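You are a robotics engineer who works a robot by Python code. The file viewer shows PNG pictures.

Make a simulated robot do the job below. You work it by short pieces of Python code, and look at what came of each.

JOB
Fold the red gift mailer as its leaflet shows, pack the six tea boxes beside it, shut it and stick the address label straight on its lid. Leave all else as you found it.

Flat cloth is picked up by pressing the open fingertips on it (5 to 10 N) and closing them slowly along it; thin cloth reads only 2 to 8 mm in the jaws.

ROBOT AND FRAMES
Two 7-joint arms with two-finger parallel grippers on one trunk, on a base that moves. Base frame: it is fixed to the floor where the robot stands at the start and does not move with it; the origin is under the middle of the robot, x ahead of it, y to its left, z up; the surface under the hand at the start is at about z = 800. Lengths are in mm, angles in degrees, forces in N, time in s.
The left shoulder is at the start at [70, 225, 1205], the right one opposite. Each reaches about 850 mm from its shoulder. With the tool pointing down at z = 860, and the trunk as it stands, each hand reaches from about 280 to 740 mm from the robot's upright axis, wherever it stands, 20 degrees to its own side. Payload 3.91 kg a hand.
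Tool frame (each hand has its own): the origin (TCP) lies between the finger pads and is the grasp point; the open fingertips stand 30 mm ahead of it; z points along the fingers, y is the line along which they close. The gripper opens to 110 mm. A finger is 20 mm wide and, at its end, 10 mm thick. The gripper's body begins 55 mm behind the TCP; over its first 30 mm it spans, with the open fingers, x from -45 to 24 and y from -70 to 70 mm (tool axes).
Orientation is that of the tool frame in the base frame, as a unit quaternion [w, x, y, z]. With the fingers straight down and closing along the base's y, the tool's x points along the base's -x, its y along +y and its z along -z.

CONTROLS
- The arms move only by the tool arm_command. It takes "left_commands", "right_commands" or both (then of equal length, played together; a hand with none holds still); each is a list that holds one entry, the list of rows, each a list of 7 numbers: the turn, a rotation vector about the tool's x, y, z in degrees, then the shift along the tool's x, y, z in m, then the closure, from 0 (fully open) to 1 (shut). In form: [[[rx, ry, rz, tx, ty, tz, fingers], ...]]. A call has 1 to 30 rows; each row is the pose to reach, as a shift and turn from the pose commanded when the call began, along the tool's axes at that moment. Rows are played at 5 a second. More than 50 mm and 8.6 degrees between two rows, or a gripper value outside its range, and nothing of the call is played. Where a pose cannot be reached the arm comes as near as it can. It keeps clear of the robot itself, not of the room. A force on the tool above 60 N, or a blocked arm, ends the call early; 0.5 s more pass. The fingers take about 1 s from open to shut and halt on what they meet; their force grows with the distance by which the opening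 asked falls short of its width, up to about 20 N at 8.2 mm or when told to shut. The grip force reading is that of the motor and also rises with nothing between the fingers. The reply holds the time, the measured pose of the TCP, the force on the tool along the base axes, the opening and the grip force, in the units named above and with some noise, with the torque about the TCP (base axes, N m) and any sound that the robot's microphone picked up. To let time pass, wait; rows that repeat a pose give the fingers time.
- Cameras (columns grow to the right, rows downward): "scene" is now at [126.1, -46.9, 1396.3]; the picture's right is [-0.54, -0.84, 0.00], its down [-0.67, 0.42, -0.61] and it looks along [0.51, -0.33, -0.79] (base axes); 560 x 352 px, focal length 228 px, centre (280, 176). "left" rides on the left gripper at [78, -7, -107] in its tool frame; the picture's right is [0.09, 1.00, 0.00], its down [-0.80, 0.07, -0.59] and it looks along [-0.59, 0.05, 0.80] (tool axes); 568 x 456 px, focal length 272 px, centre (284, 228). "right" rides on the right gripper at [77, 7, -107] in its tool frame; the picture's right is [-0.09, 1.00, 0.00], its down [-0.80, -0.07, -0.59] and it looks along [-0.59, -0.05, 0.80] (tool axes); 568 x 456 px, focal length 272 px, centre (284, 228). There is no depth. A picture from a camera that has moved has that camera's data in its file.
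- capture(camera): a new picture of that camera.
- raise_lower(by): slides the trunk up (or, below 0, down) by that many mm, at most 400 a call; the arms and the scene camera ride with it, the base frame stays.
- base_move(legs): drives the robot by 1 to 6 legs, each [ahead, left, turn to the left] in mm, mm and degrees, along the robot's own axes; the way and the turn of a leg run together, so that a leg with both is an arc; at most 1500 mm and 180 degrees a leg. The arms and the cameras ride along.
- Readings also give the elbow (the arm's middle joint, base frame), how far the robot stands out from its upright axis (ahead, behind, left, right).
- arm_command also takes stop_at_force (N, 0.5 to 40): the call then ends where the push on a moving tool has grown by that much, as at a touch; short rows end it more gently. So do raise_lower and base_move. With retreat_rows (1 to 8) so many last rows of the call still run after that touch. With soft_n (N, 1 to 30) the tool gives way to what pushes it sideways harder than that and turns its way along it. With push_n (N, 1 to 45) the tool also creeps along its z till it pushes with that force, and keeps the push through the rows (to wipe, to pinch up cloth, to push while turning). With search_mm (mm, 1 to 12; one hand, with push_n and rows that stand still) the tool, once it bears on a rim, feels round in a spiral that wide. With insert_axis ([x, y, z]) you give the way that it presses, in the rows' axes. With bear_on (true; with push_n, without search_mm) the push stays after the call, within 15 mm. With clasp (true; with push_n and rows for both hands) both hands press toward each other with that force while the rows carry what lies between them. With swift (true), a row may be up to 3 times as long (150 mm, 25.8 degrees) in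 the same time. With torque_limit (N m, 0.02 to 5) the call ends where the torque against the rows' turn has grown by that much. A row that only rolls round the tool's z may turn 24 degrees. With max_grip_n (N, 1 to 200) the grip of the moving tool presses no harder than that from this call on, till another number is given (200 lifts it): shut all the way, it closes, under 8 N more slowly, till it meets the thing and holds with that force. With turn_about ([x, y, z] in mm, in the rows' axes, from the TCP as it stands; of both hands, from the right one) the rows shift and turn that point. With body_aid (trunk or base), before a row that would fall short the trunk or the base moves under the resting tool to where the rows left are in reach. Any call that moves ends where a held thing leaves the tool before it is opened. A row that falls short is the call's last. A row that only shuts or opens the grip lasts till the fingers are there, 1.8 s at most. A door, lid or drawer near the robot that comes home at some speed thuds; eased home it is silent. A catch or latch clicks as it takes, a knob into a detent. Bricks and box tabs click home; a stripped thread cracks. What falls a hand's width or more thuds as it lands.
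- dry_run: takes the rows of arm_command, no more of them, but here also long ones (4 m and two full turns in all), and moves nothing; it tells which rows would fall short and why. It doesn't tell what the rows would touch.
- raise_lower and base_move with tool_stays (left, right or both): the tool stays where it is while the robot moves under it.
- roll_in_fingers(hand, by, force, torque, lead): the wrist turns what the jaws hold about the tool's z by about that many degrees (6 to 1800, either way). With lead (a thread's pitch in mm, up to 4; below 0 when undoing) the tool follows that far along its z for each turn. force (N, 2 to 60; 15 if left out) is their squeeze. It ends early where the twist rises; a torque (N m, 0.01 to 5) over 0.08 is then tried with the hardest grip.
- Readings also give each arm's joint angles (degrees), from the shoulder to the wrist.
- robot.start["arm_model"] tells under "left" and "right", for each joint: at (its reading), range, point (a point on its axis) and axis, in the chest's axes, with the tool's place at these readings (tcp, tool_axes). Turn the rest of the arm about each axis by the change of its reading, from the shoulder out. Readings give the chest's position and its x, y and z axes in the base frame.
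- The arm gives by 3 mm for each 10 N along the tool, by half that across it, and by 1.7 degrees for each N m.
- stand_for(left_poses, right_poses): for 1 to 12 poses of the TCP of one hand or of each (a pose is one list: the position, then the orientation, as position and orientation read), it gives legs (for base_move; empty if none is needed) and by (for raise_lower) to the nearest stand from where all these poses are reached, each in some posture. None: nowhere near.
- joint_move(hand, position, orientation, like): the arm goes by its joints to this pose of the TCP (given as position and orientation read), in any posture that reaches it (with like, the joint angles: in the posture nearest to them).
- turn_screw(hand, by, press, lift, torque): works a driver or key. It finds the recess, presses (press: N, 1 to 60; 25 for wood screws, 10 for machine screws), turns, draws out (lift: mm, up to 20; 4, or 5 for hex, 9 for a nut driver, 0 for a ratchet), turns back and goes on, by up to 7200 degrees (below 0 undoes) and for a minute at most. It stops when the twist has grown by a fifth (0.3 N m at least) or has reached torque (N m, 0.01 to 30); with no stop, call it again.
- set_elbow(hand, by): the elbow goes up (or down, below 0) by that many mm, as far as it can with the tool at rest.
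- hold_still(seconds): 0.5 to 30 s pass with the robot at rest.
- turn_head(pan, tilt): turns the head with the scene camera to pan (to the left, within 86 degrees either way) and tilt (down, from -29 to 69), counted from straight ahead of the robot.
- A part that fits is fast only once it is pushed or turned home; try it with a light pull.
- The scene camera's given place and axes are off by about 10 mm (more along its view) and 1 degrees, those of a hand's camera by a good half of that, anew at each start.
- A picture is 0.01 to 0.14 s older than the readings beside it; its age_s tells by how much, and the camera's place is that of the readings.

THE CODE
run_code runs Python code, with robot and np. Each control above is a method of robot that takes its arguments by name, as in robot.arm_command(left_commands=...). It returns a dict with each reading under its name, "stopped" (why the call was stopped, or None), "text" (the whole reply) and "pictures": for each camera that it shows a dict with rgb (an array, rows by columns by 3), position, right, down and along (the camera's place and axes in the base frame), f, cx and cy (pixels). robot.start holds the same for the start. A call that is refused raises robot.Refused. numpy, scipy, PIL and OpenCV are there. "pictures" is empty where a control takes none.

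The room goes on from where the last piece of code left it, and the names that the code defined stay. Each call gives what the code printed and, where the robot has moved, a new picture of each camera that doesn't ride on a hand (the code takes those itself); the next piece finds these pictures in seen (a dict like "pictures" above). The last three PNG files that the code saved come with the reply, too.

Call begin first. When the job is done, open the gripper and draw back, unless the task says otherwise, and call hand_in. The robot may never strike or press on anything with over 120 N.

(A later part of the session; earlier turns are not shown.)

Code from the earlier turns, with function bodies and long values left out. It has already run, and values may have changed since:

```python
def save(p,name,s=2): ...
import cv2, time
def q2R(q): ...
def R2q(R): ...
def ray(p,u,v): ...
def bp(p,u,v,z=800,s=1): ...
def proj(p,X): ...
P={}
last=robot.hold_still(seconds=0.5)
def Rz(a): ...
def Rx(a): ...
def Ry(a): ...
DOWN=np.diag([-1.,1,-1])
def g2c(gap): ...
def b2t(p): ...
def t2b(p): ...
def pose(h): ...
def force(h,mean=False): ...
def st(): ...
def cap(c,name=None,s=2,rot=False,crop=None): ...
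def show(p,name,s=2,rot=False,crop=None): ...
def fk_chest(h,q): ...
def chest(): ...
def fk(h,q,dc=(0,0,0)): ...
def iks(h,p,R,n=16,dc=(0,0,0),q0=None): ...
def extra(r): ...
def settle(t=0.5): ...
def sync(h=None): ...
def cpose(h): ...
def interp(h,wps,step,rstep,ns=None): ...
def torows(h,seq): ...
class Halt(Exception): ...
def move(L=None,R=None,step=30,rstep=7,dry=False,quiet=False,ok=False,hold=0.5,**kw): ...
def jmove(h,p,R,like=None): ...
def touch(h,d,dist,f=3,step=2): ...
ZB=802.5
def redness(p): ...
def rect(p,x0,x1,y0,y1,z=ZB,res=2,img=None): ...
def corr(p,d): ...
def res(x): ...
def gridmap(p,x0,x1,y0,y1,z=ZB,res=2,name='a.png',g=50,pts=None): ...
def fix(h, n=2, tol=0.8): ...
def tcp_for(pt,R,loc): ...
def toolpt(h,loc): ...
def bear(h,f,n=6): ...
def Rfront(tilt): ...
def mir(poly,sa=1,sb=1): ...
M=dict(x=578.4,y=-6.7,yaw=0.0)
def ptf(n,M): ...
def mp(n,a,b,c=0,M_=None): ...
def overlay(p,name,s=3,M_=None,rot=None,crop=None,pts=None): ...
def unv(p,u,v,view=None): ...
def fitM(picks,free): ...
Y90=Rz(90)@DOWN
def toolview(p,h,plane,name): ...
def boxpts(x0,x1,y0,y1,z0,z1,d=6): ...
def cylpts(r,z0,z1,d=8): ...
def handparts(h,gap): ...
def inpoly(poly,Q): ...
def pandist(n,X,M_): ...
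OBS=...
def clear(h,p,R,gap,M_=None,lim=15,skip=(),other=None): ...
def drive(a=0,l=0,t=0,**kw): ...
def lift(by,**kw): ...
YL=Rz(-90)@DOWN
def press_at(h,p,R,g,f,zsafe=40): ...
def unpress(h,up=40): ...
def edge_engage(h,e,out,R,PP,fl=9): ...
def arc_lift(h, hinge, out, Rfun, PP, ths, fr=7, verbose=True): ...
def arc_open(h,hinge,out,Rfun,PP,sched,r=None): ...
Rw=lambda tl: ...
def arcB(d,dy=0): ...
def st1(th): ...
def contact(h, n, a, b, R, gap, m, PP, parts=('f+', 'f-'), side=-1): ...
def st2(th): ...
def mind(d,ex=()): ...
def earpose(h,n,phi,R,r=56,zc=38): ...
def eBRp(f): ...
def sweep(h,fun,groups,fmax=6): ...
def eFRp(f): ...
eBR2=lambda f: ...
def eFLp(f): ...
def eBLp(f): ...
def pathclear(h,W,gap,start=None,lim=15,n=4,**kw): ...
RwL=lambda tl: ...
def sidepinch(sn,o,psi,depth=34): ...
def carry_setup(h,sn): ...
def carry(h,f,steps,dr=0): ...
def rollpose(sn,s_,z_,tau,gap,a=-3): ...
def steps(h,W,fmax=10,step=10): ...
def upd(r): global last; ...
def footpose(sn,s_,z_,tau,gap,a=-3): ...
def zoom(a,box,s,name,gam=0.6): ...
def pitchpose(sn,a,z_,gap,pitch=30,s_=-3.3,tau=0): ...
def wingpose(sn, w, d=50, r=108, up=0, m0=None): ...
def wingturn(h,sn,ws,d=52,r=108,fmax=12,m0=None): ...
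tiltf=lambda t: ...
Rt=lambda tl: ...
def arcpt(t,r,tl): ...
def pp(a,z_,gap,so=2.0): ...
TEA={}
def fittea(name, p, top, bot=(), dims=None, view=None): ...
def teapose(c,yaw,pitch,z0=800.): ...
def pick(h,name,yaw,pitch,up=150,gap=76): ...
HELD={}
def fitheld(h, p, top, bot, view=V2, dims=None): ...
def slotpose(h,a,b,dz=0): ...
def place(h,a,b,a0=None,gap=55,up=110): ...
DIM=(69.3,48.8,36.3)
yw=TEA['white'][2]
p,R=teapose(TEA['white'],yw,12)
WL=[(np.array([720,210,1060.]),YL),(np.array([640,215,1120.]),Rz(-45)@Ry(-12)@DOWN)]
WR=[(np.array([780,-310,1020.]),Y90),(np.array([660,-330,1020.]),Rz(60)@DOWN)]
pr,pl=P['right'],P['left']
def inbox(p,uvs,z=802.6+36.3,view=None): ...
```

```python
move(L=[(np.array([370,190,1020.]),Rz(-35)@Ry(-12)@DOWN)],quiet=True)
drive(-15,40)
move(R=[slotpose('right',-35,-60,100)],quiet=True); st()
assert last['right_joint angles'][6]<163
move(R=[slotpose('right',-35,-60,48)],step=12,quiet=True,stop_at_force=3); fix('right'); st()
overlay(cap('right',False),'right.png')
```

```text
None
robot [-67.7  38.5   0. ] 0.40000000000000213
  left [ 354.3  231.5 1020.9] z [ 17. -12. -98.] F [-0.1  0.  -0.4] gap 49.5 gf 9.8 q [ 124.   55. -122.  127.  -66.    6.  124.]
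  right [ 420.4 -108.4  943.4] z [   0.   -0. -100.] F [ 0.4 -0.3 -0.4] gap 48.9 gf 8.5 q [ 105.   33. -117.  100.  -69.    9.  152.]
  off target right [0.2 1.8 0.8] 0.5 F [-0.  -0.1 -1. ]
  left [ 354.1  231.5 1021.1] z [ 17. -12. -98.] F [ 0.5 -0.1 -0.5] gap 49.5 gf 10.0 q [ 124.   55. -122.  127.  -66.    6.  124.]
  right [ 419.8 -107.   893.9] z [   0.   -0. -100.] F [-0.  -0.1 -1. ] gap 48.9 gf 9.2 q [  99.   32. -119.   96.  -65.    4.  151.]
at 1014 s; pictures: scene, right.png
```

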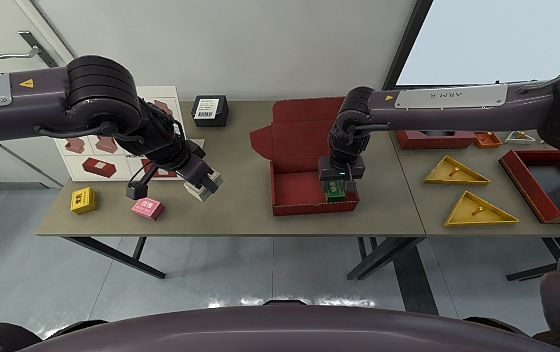

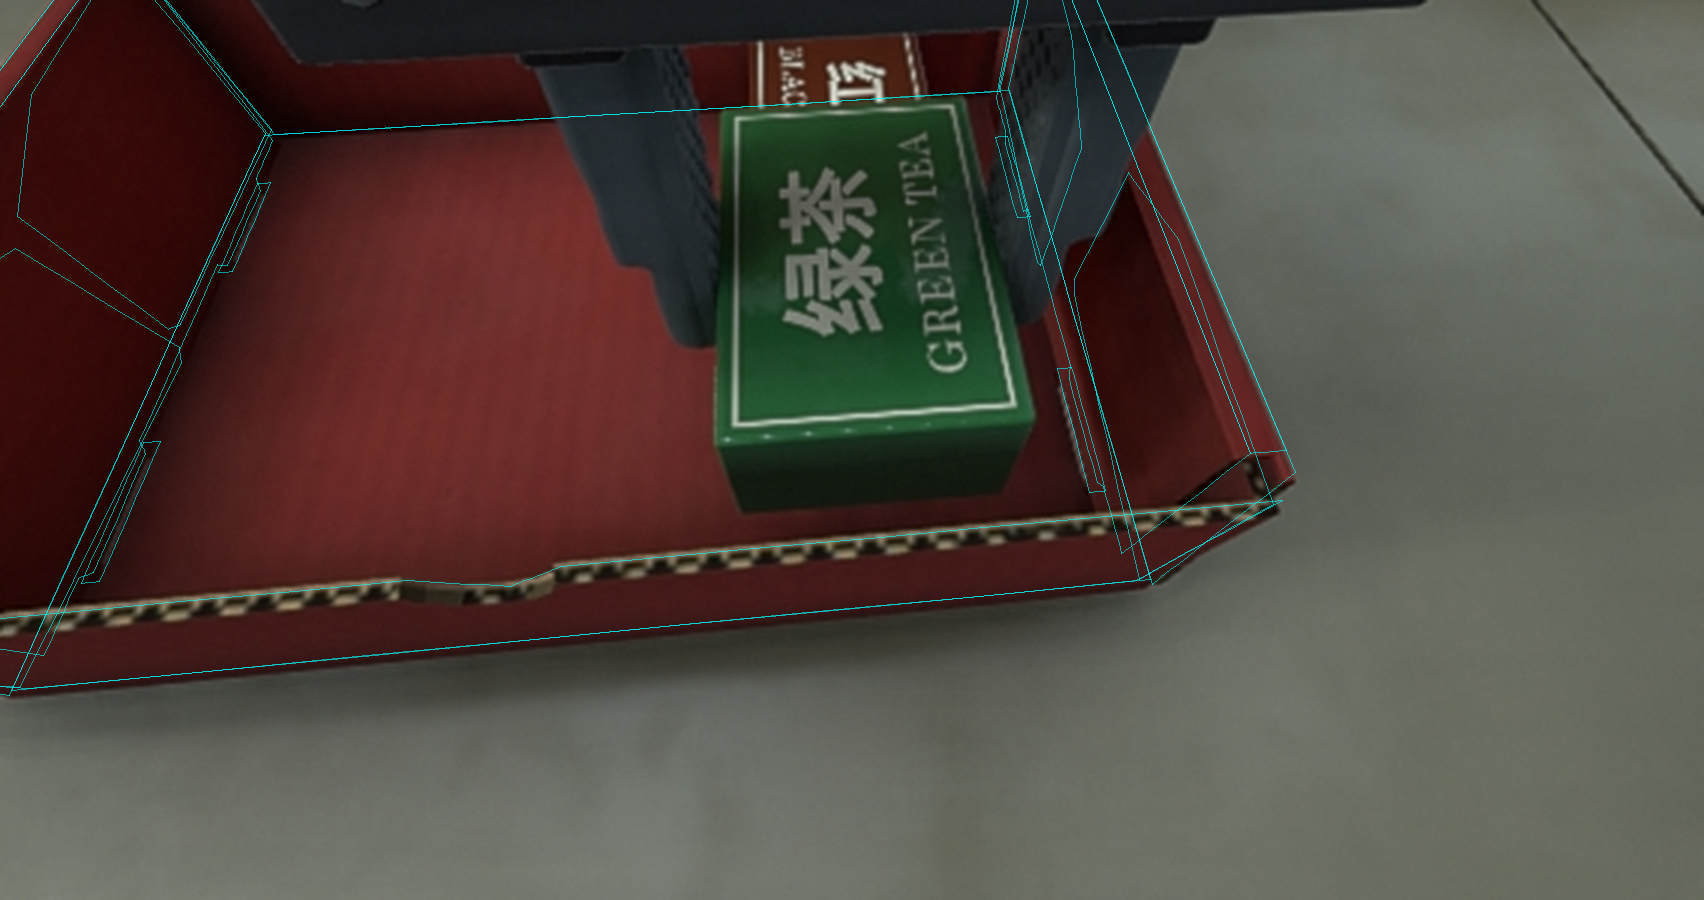

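```python
M['x']-=1
place('right',-28,-60,a0=-36)
overlay(cap('right',False),'right.png')
```

```text
STOP: stopped in row 7 (right hand): the force on the tool changed by as much as was asked; the commanded pose now lies on the row's line, as far along as the tool got
Traceback (most recent call last):
  File "code136", line 2, in <module>
    place('right',-28,-60,a0=-36)
    ~~~~~^^^^^^^^^^^^^^^^^^^^^^^^
  File "code122", line 4, in place
    if r['stopped']: raise Halt('touched early')
                     ^^^^^^^^^^^^^^^^^^^^^^^^^^^
Halt: touched early
at 1017 s; pictures: scene
```

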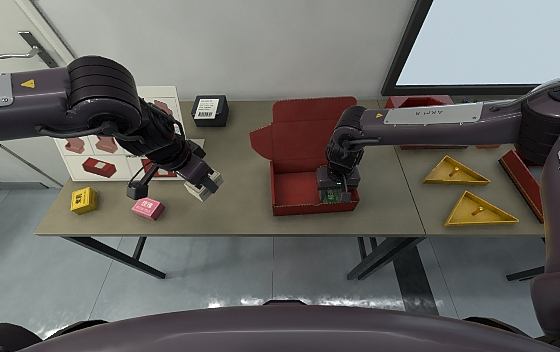

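```python
st(); p,R=pose('right'); print(Rz(-M['yaw'])@(p+R@HELD['right'][0]-mp('base',0,0)))
overlay(cap('right',False),'right.png')
```

```text
left [ 356.5  230.2 1020.3] z [ 17. -12. -98.] F [ 0.   0.2 -0.5] gap 49.5 gf 9.3 q [ 124.   55. -122.  127.  -66.    6.  124.]
  right [ 417.5 -108.9  847.5] z [   0.   -0. -100.] F [ 0.5  0.1 -0.7] gap 48.9 gf 9.0 q [  93.   30. -120.   92.  -61.    1.  149.]
[-36.  -60.1   2.5]
at 1017 s; pictures: right.png
```

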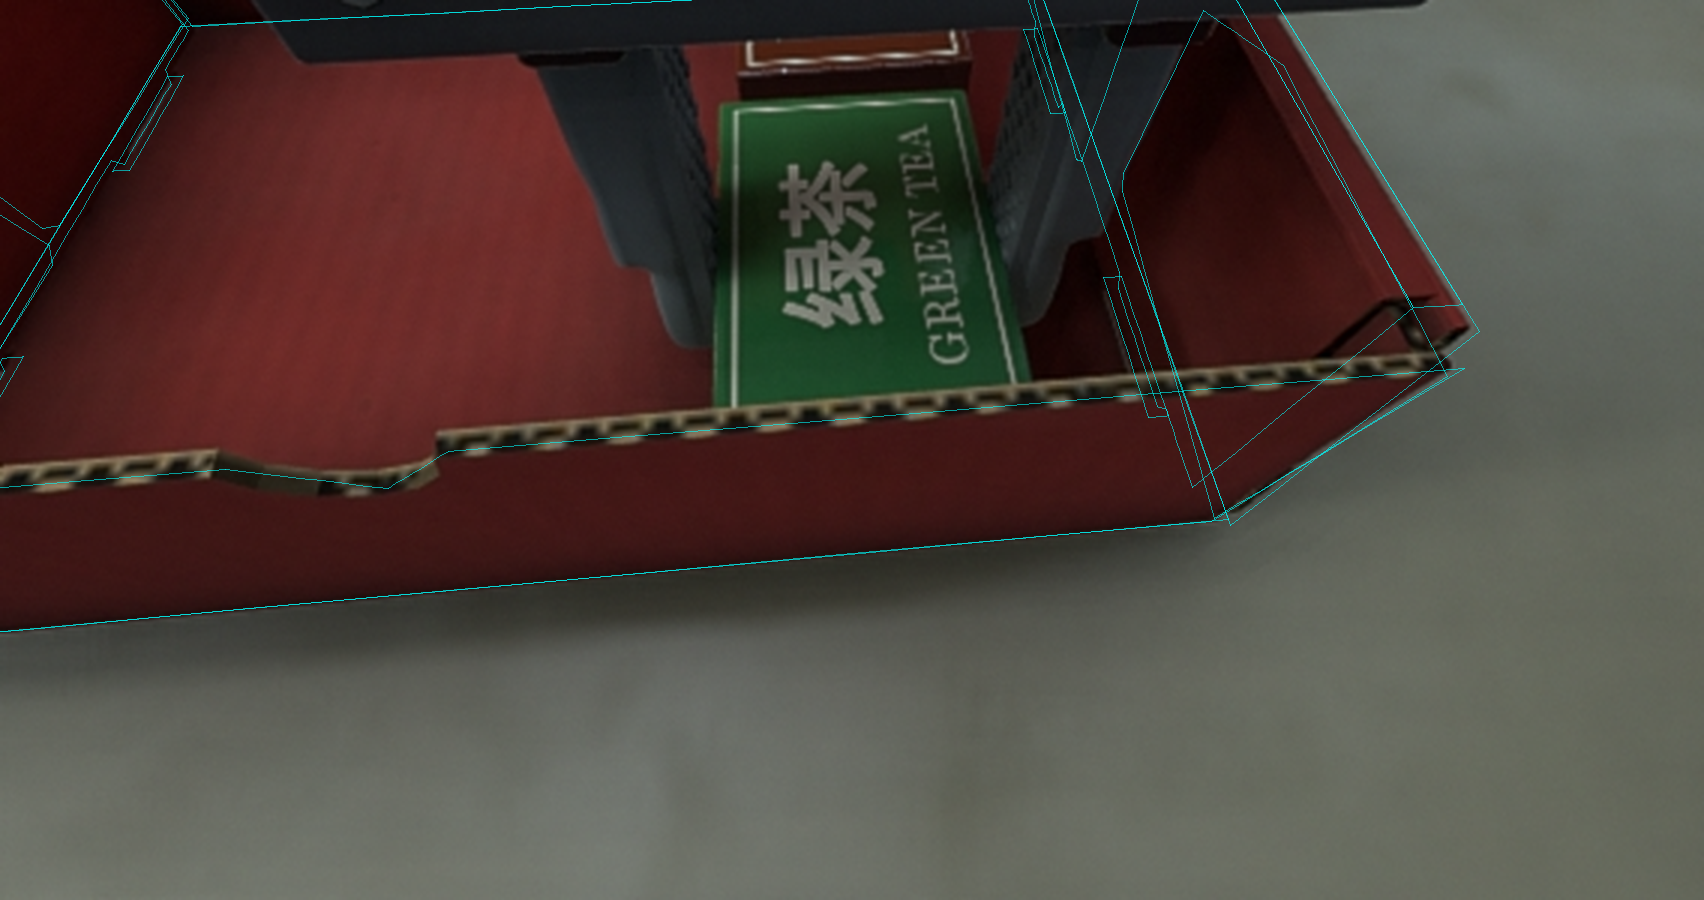

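```python
def place2(h,a,b,gap=55,up=110,dz=3.5):
    key=h[0].upper()
    move(**{key:[slotpose(h,a,b,dz)]},step=2,stop_at_force=2,quiet=True); fix(h,1,1.2)
    touch(h,[0,0,-1],9,f=1.5,step=1.5)
    p,R=pose(h); c=p+R@HELD[h][0]; print('box at',Rz(-M['yaw'])@(c-mp('base',0,0)))
    p,R=cpose(h); move(**{key:[(p,R,g2c(gap))]*3},quiet=True,hold=0); settle(); print('open',last[h+'_finger_gap'],force(h,True))
    move(**{key:[(p+[0,0,30],R)]},step=8,quiet=True,hold=0)
    move(**{key:[(p+[-15 if a>0 else 0,0,up],R)]},quiet=True)
def place(h,a,b,a0=None,**kw):
    key=h[0].upper(); a0=a-4 if a0 is None else a0
    r=move(**{key:[slotpose(h,a0,b,22),slotpose(h,a0,b,7)]},step=8,stop_at_force=3,quiet=True)
    p,R=pose(h); z=(p+R@HELD[h][0])[2]-ZB
    if r['stopped'] and z>6: raise Halt('touched early %.1f'%z)
    fix(h,1,1.2); place2(h,a,b,**kw)
place2('right',-27,-60,dz=4)
overlay(cap('right',False),'right.png')
```

```text
STOP: stopped in row 3 (right hand): the force on the tool changed by as much as was asked; the commanded pose now lies on the row's line, as far along as the tool got
touch [ 427.2 -107.4  848.2] [-0.6 -0.2 -0.5]
box at [-26.4 -59.3   3.2]
open 54.9 [-0.1 -0.   0.2]
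  off target right [ 0.7 -0.4 -3.8] 0.3 F [-0.1 -0.2 -0.3]
at 1025 s; pictures: scene, right.png
```

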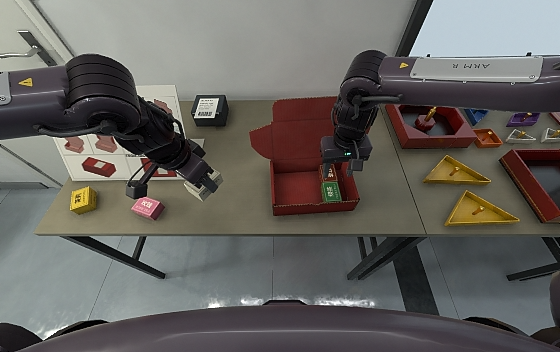

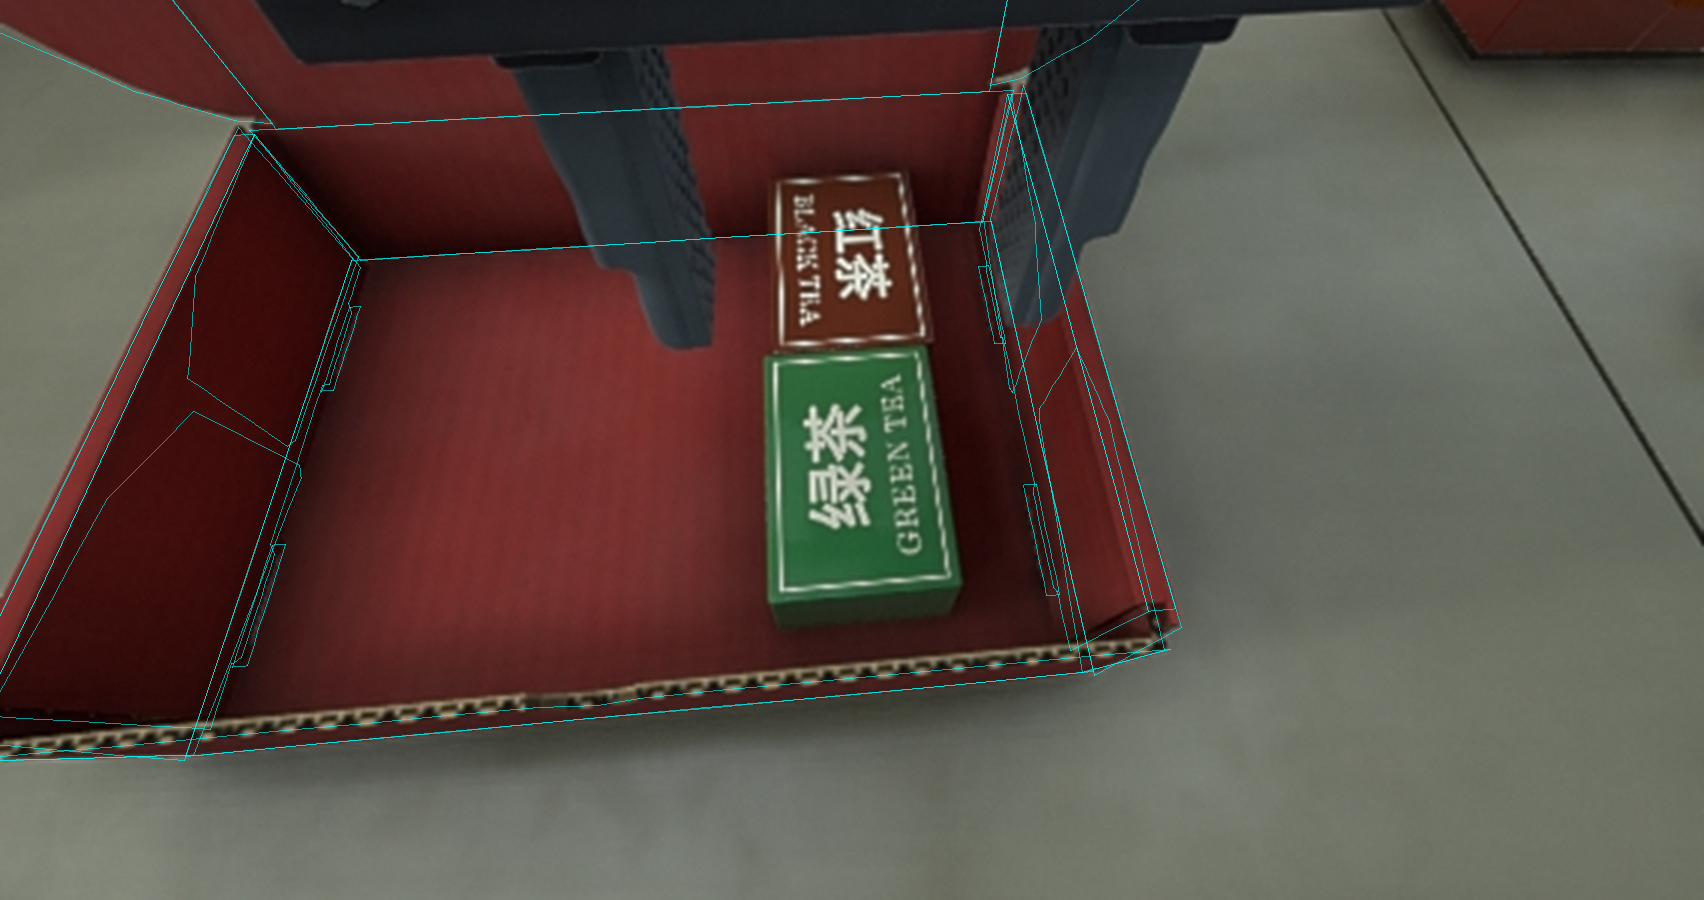

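```python
move(R=[(np.array([380,-170,1020.]),Rz(30)@DOWN),(np.array([330,-240,1080.]),Rz(60)@DOWN,g2c(76))],quiet=True)
drive(0,-215); st()
W=[slotpose('left',15,5,110),slotpose('left',32,5,60)]
print(pathclear('left',W,50))
move(L=W[:1],quiet=True); st()
assert last['left_joint angles'][6]<163
move(L=W[1:],step=12,quiet=True,stop_at_force=3); fix('left')
overlay(cap('left',False),'left.png')
```

```text
off target right [ 0.1 -1.2 -3.4] 0.1 F [-0.3  0.3 -0.1]
 None
robot [ -65.5 -180.6    0. ] 0.6000000000000014
  left [ 358.    10.5 1020.6] z [ 17. -12. -98.] F [ 0.  -0.2 -0.8] gap 49.5 gf 10.3 q [ 124.   55. -122.  127.  -66.    6.  124.]
  right [ 332.2 -461.  1077.5] z [   0.    0. -100.] F [-0.   0.   0.4] gap 76.2 gf 0.1 q [ 142.   62. -131.  124.  -82.   22.   86.]
{}
  off target left [ 2.1  0.6 -0.1] 0.3 F [ 0.3 -0.  -0.5]
  left [462.2 -40.5 953.7] z [ 21.   2. -98.] F [ 0.3 -0.  -0.5] gap 49.5 gf 9.4 q [ 105.   31. -116.   99.  -66.   -2.  160.]
  right [ 333.3 -461.8 1077.5] z [  -0.    0. -100.] F [-0.3 -0.   0.3] gap 76.2 gf 0.0 q [ 142.   62. -131.  124.  -82.   22.   86.]
  off target left [ 1.1 -0.1 -1.8] 0.3 F [-0.3 -0.3 -0.4]
  off target left [-1.  -1.8 -0.6] 0.3 F [ 0.  -0.5 -0.5]
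  off target left [1.7 2.5 0.7] 0.4 F [-0.2  0.1 -0.3]
at 1038 s; pictures: scene, left.png
```

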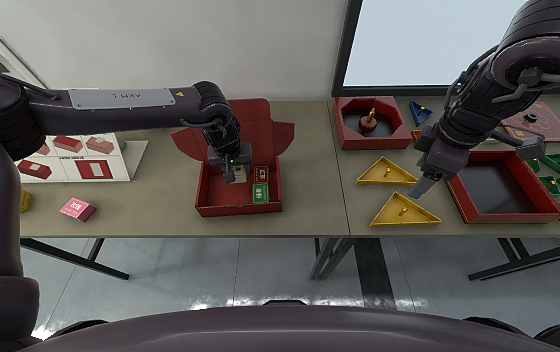

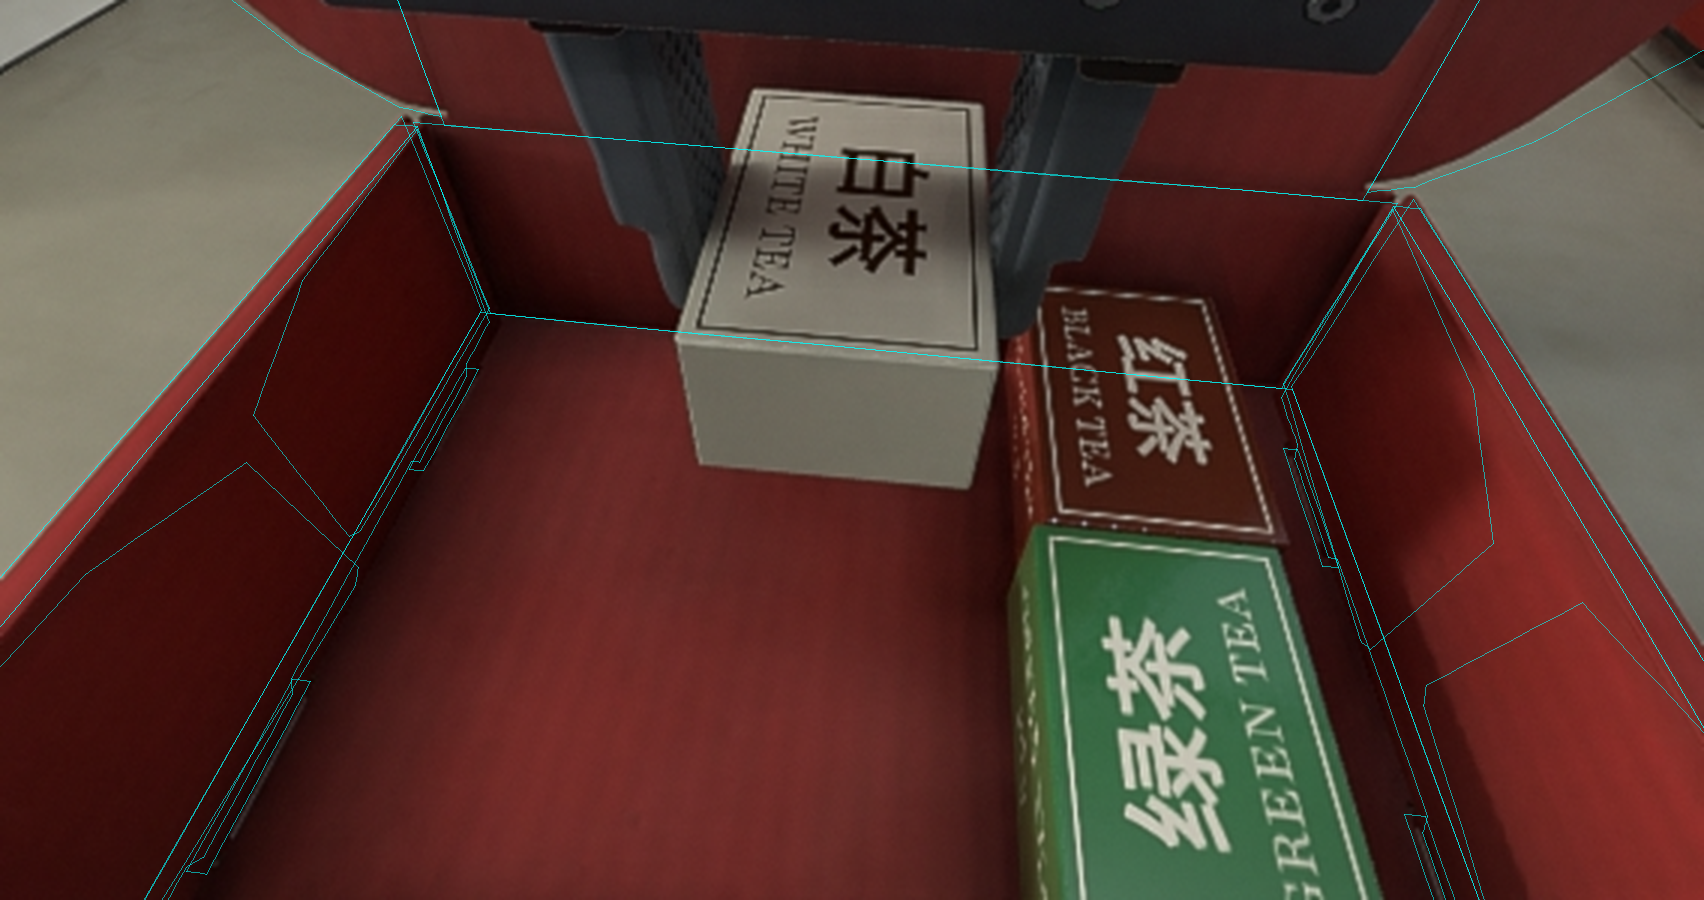

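```python
print(inbox(P['left'],[(1036,286),(1211,297),(1287,542),(1043,522),(1035,525),(1283,549)]))
place('left',42,5.5,a0=37)
overlay(cap('left',False),'left.png')
```

```text
[[ 76.5 -41.9]
 [ 78.2 -88.3]
 [ 10.5 -88.4]
 [  9.3 -38.6]
 [  8.5 -36.9]
 [  8.9 -87.1]]
  off target left [0.2 2.6 3.9] 0.6 F [-0.4  0.  -0.5]
  off target left [-0.3 -0.9 -2.1] 0.4 F [ 0.1 -0.3 -0.4]
  STOP: stopped in row 4 (left hand): the force on the tool changed by as much as was asked; the commanded pose now lies on the row's line, as far along as the tool got
touch [486.9 -39.2 843.2] [-0.   0.1 -0.2]
box at [41.5  4.9 -0.5]
open 55.0 [ 0.  -0.2 -0.1]
  off target left [ 0.7 -2.1  1.2] 0.2 F [ 0.3 -0.2 -0. ]
at 1051 s; pictures: scene, left.png
```

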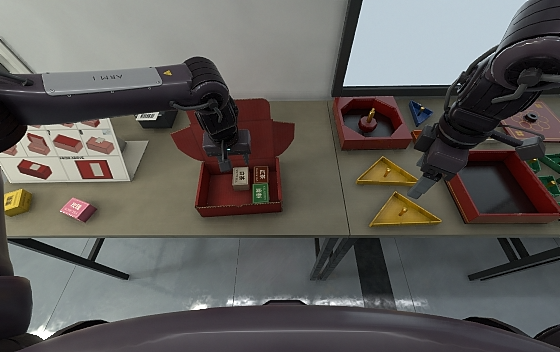

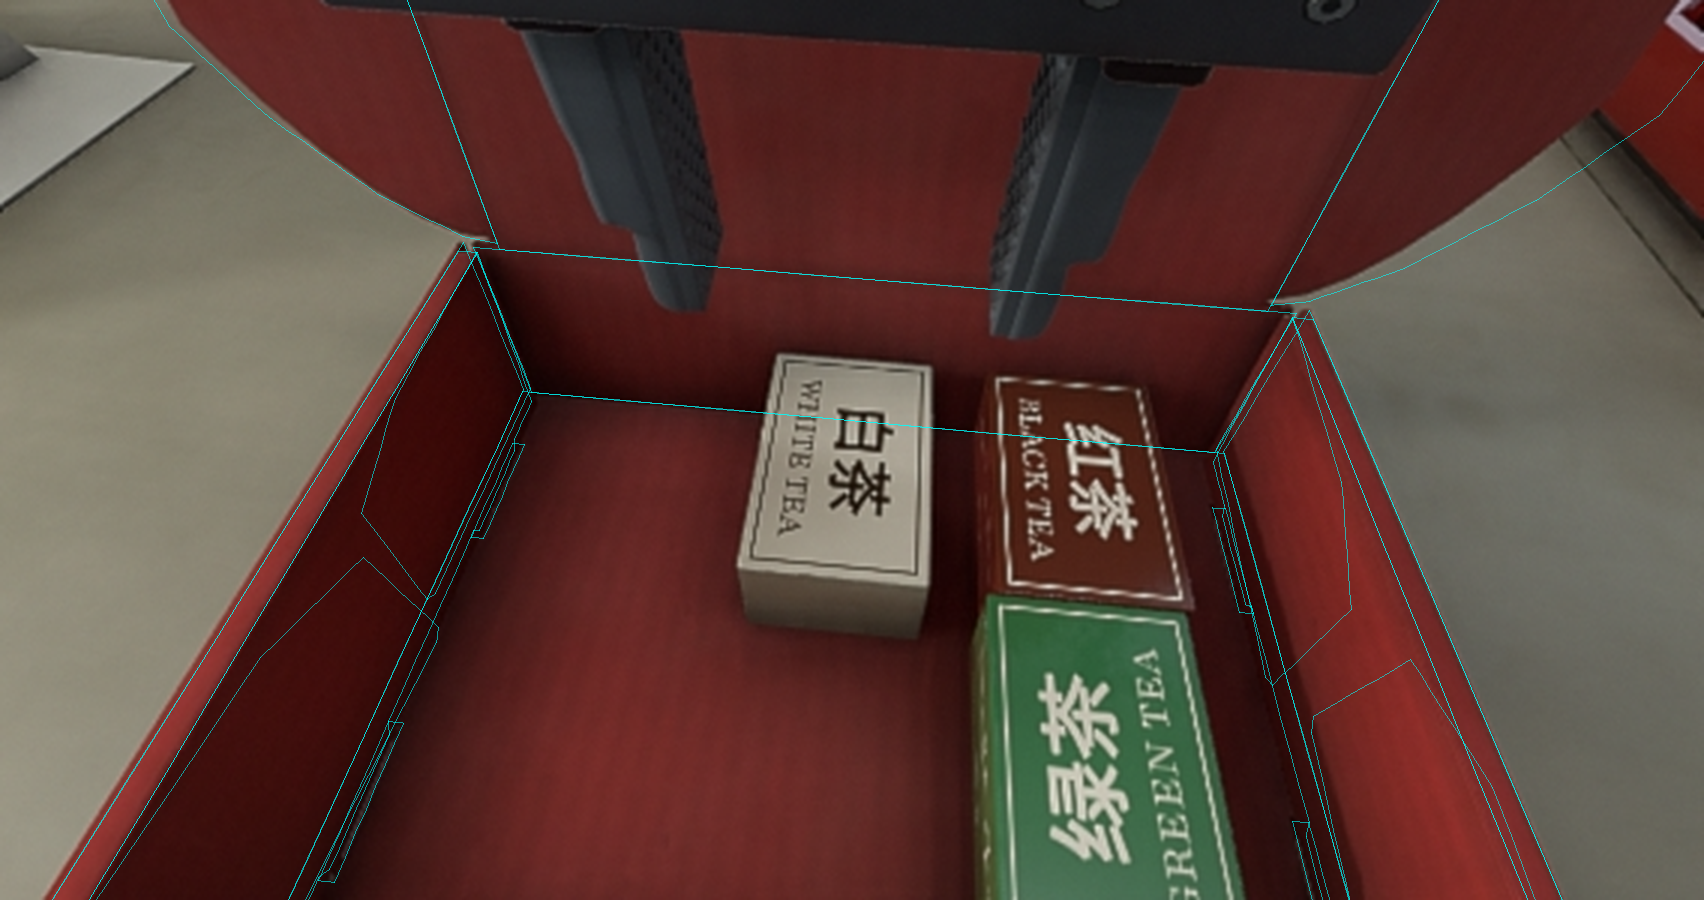

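```python
M['wR']=-15; OBS.pop('green'); OBS.pop('white')
move(L=[(np.array([400,0,1010.]),Rz(-20)@Ry(-8)@DOWN,g2c(76)),(np.array([350,50,1020.]),Rz(-40)@DOWN)],quiet=True)
drive(0,450); st()
move(L=[(np.array([370,560,990.]),Rz(-10)@DOWN,0.0)],quiet=True); st()
pl=cap('left','left.png',3,rot=True,crop=(0,0,568,300))
```

```text
off target left [ 0.2 -2.1  3. ] 0.4 F [-0.4  0.  -0.3]
 None
robot [-67.3 262.7   0. ] 0.20000000000000284
  left [ 345.1  490.9 1023.7] z [   0.    0. -100.] F [ 0.1 -0.1  0.1] gap 76.0 gf 0.0 q [ 123.   52. -122.  120.  -76.   14.  114.]
  right [ 328.6  -18.3 1077.9] z [   0.    0. -100.] F [-0.5 -0.   0.3] gap 76.2 gf 0.0 q [ 142.   62. -131.  124.  -82.   22.   86.]
  left [369.6 560.  988.8] z [   0.    0. -100.] F [-0.1 -0.1 -0.1] gap 109.9 gf 0.0 q [ 118.   60. -124.  112.  -76.    9.  129.]
  right [ 328.5  -17.9 1078. ] z [   0.    0. -100.] F [-0.2  0.4  0.1] gap 76.2 gf 0.2 q [ 142.   62. -131.  124.  -82.   22.   86.]
at 1059 s; pictures: scene, left.png
```

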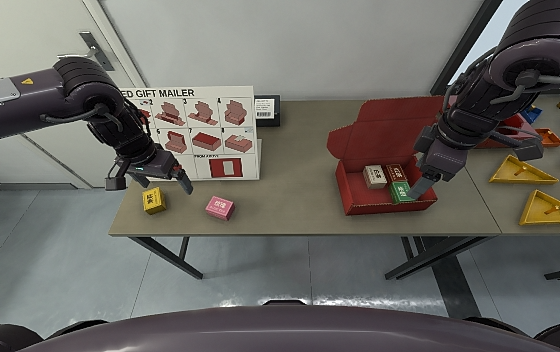

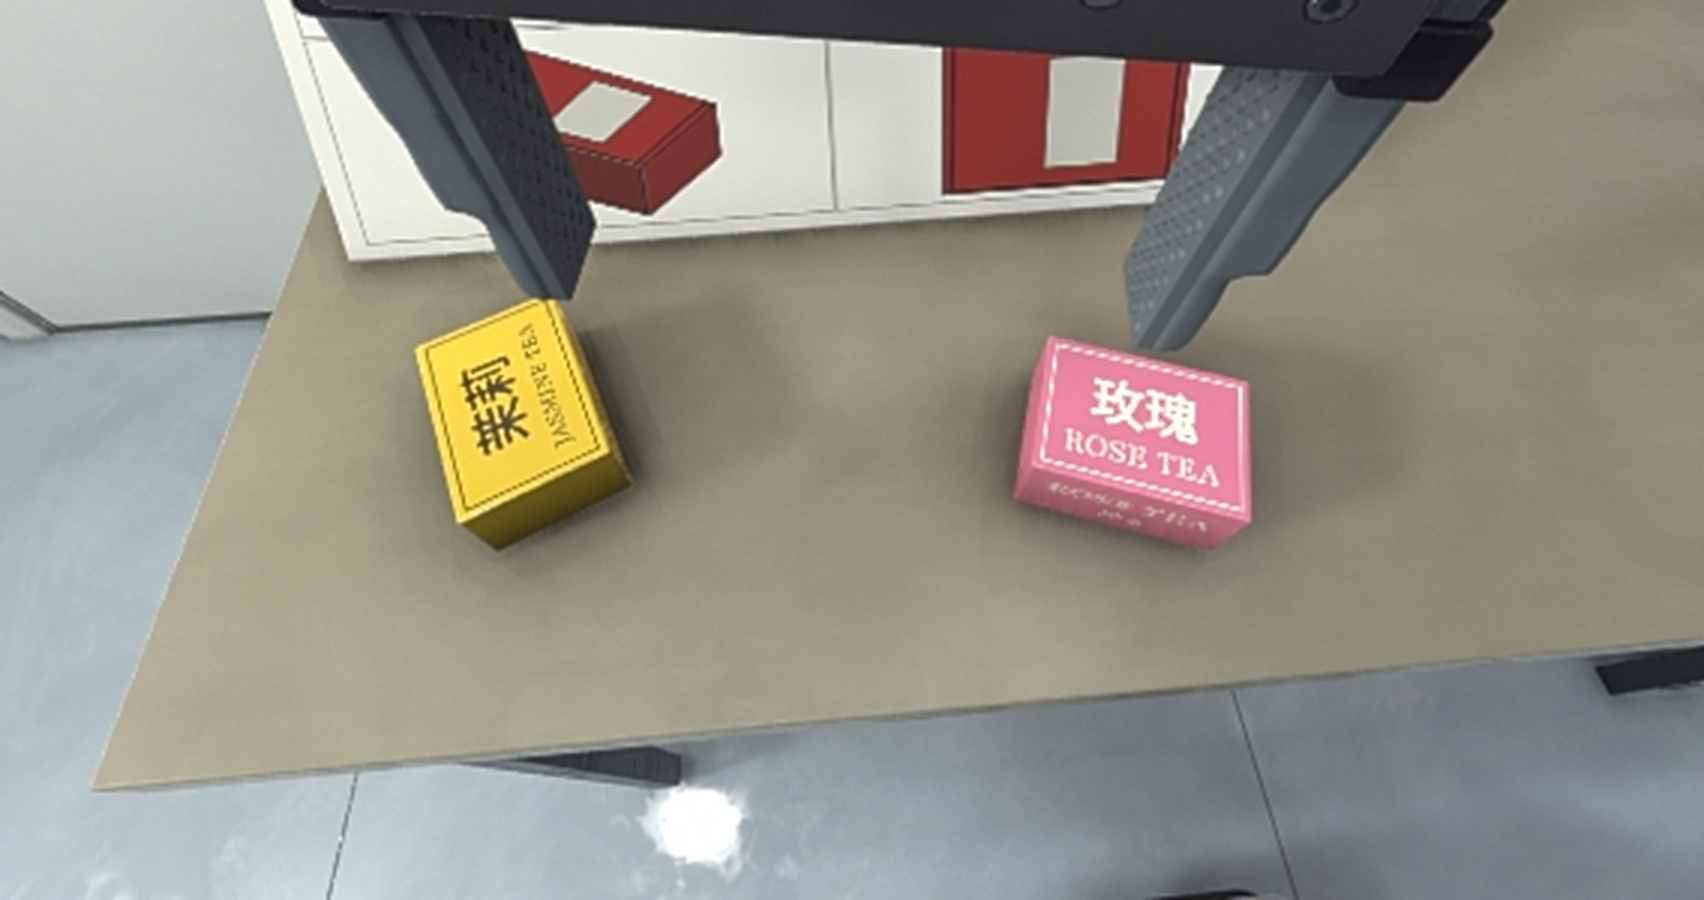

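```python
fittea('pink',pl,[(1049,335),(1251,380),(1252,523),(1033,465)],[(3,1014,498),(2,1211,550)],dims=DIM)
fittea('yellow',pl,[(415,347),(458,523),(609,452),(547,291)],[(1,496,550),(2,632,484)],dims=DIM)
yw=TEA['pink'][2]; assert -125<yw<-95
p,R=teapose(TEA['pink'],yw,12); OBS.pop('pink'); print(clear('left',p,R,76,lim=40))
move(L=[(np.array([385,490,980.]),Rz(-70)@DOWN,g2c(76)),(p+[0,0,105],R)],quiet=True); st()
pl=cap('left','left.png',3,rot=True,crop=(0,0,568,300))
def teapts(name,z0=800): 
    c=TEA[name]; return [np.array([c[0],c[1],z0+DIM[2]])+Rz(c[2])@np.array([sx*DIM[0]/2,sy*DIM[1]/2,0]) for sx,sy in((-1,1),(1,1),(1,-1),(-1,-1))]
overlay(pl,'left.png',pts=teapts('pink'))
```

```text
pink [ 380.5  459.5 -109.8] res [-0.5 -0.4  0.6 -0.7  0.   0.8  0.1  0.2 -0.3 -0.1  0.  -0.1]
yellow [ 407.6  676.7 -156.4] res [ 0.  -0.1 -0.1  0.4  0.7  0.6 -0.4 -0.3 -0.7 -0.4  0.4 -0.4]
{'f+:table': 10.2, 'f-:table': 10.2}
  left [382.9 463.4 947.1] z [ -7. -19. -98.] F [0.6 0.2 0.2] gap 76.0 gf 0.0 q [ 110.   48. -124.  107.  -61.   16.   37.]
  right [ 328.6  -18.2 1077.9] z [   0.    0. -100.] F [-0.1  0.2 -0.2] gap 76.2 gf 0.1 q [ 142.   62. -131.  124.  -82.   22.   86.]
at 1063 s; pictures: scene, left.png
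```

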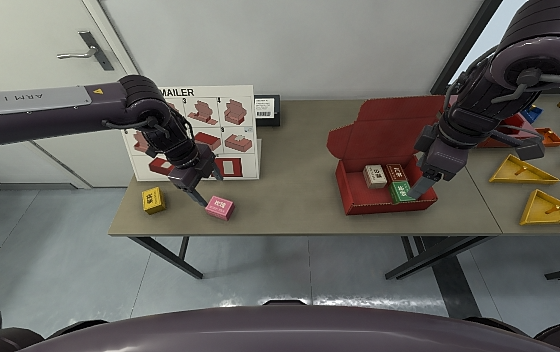

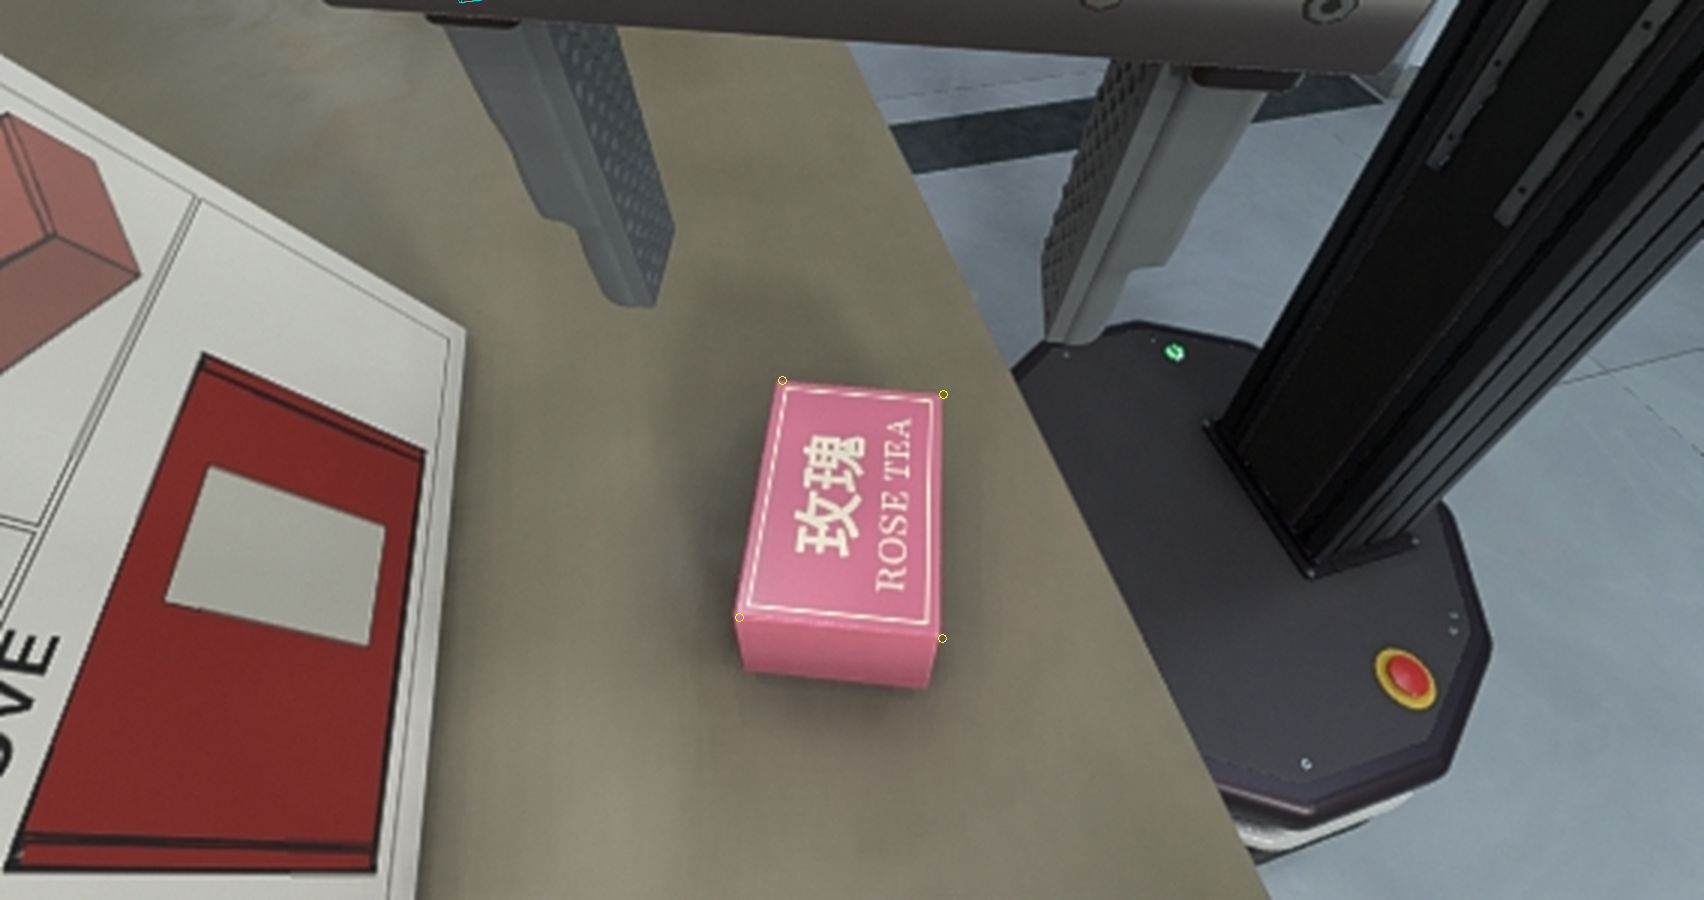

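```python
PLF=pl
Hm=cv2.getPerspectiveTransform(np.float32([(5,869),(205,353),(426,452),(376,870)]),np.float32([(0,0),(1,0),(1,1),(0,1)]))
print(np.round(cv2.perspectiveTransform(np.float32([[(165,602),(209,464),(385,527),(368,646)]]),Hm)[0],3).tolist())
pick('left','pink',yw,12)
HELD['left']=(HELD['left'][0]*[1,0,1]+[0,0.3,0.5],12); print(HELD['left'])
move(L=[(np.array([350,490,1020.]),Rz(-40)@Ry(-12)@DOWN)],quiet=True)
drive(0,-400)
move(L=[slotpose('left',15,70,110)],quiet=True); st()
assert last['left_joint angles'][6]<163
move(L=[slotpose('left',32,70,60)],step=12,quiet=True,stop_at_force=3); fix('left')
overlay(cap('left',False),'left.png')
```

```text
[[0.42399999499320984, 0.14499999582767487], [0.7319999933242798, 0.13699999451637268], [0.7300000190734863, 0.8489999771118164], [0.42800000309944153, 0.8519999980926514]]
  off target left [2.4 1.8 0.3] 0.3 F [ 0.5 -0.2  0.3]
  off target left [-1.1 -2.5  1.3] 0.2 F [0.2 0.4 0.1]
  off target left [ 0.1  1.8 -1.1] 0.6 F [-0.2 -0.2  0.2]
gap 49.3 9.2 [0.3 0.  0.1] err [ 1.5  2.  -0.6]
  off target left [-2.3  1.9 -0.3] 0.5 F [-0.4  0.3 -0.4]
lifted 49.3 [-0.4  0.3 -0.4]
(array([ 2.5,  0.3, 41.9]), 12)
 None
robot [ -57.3 -143.7    0. ] 1.3000000000000007
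  left [454.1  23.4 952.8] z [ 20.   2. -98.] F [-0.3 -0.1 -0.2] gap 49.3 gf 8.8 q [ 100.   36. -112.  101.  -68.   -6.  156.]
  right [ 337.2 -417.5 1076.6] z [   0.    0. -100.] F [-0.2  0.3  0.5] gap 76.2 gf 0.1 q [ 141.   62. -131.  124.  -82.   20.   86.]
  off target left [0.7 2.4 0.2] 0.3 F [ 0.1 -0.1 -0.4]
  off target left [ 2.3 -1.2  0.5] 0.3 F [-0.1  0.2 -0.7]
  off target left [-1.4 -0.5 -2.1] 0.3 F [ 0.1 -0.2 -0.4]
at 1091 s; pictures: scene, left.png
```

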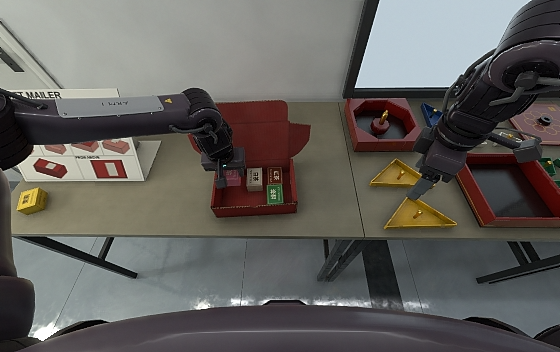

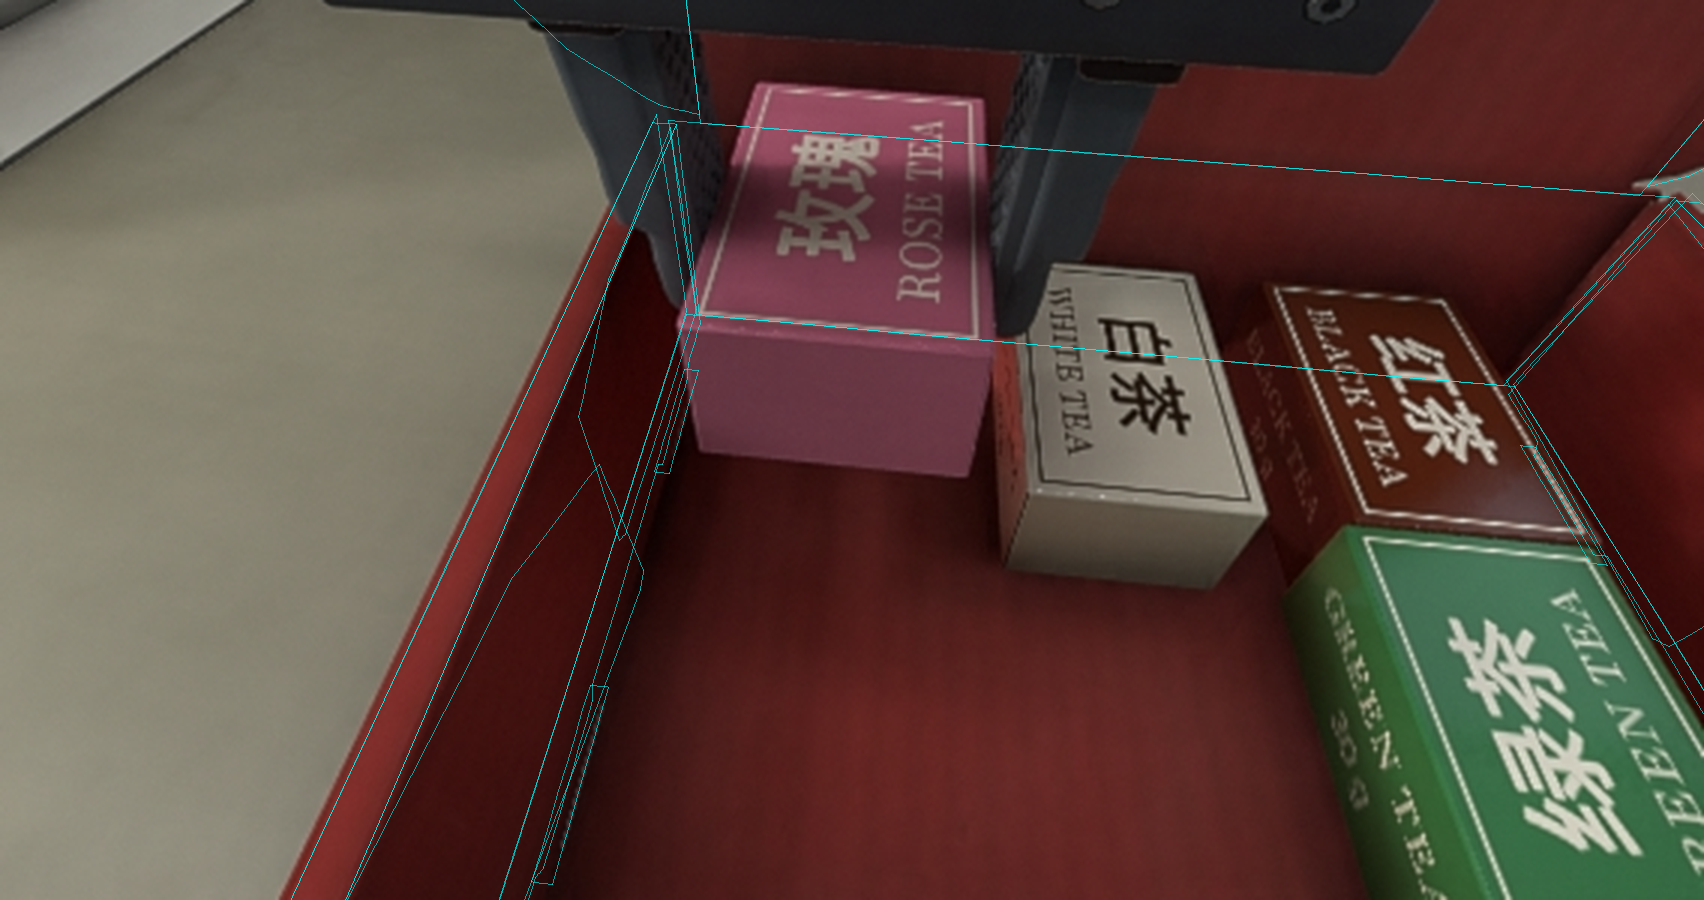

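```python
place('left',42,69,a0=37,gap=54)
overlay(cap('left',False),'a.png')
move(L=[(np.array([400,60,1010.]),Rz(-20)@Ry(-8)@DOWN,g2c(76)),(np.array([350,120,1020.]),Rz(-30)@DOWN)],quiet=True)
drive(0,420); st()
yw=TEA['yellow'][2]+180
p,R=teapose(TEA['yellow'],yw,6); print(clear('left',p,R,76,lim=40))
move(L=[(np.array([380,660,990.]),Rz(0)@DOWN,g2c(76)),(p+[0,0,105],R)],quiet=True); st()
overlay(cap('left',False),'left.png',pts=teapts('yellow'))
```

```text
off target left [-2.1  0.4  0. ] 0.3 F [ 0.3  0.1 -0.3]
  off target left [ 1.2 -1.6 -2.2] 0.3 F [-0.1 -0.3 -0.4]
  STOP: stopped in row 5 (left hand): the force on the tool changed by as much as was asked; the commanded pose now lies on the row's line, as far along as the tool got
touch [479.   25.7 843.8] [ 0.2  0.1 -0.4]
box at [41.4 70.2 -0.2]
open 54.1 [-0.2 -0.3 -0. ]
  off target left [-0.7 -2.1  0.4] 0.1 F [-0.  -0.3 -0.1]
  off target left [-1.4 -1.2 -1. ] 0.3 F [-0.4  0.1 -0.1]
 None
robot [-65.6 291.    0. ] 0.7000000000000028
  left [ 342.6  546.4 1019.9] z [  -0.   -0. -100.] F [-0.  -0.1  0.2] gap 76.4 gf 0.0 q [ 123.   57. -123.  120.  -77.   13.  118.]
  right [ 326.5   12.2 1076.5] z [   0.    0. -100.] F [0.  0.3 0.4] gap 76.2 gf 0.0 q [ 141.   62. -131.  124.  -82.   21.   86.]
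{'f+:table': 11.0, 'f-:table': 11.0}
  off target left [ 0.7  1.3 -1.9] 0.2 F [-0.2 -0.2 -0.2]
  left [406.6 677.2 945. ] z [  9.   4. -99.] F [-0.2 -0.2 -0.2] gap 76.4 gf 0.0 q [ 112.   65. -127.  100.  -69.    1.  146.]
  right [ 326.4   12.6 1076.7] z [   0.    0. -100.] F [-0.  -0.2 -0.1] gap 76.2 gf 0.0 q [ 141.   62. -131.  124.  -82.   21.   86.]
at 1113 s; pictures: scene, a.png, left.png
```

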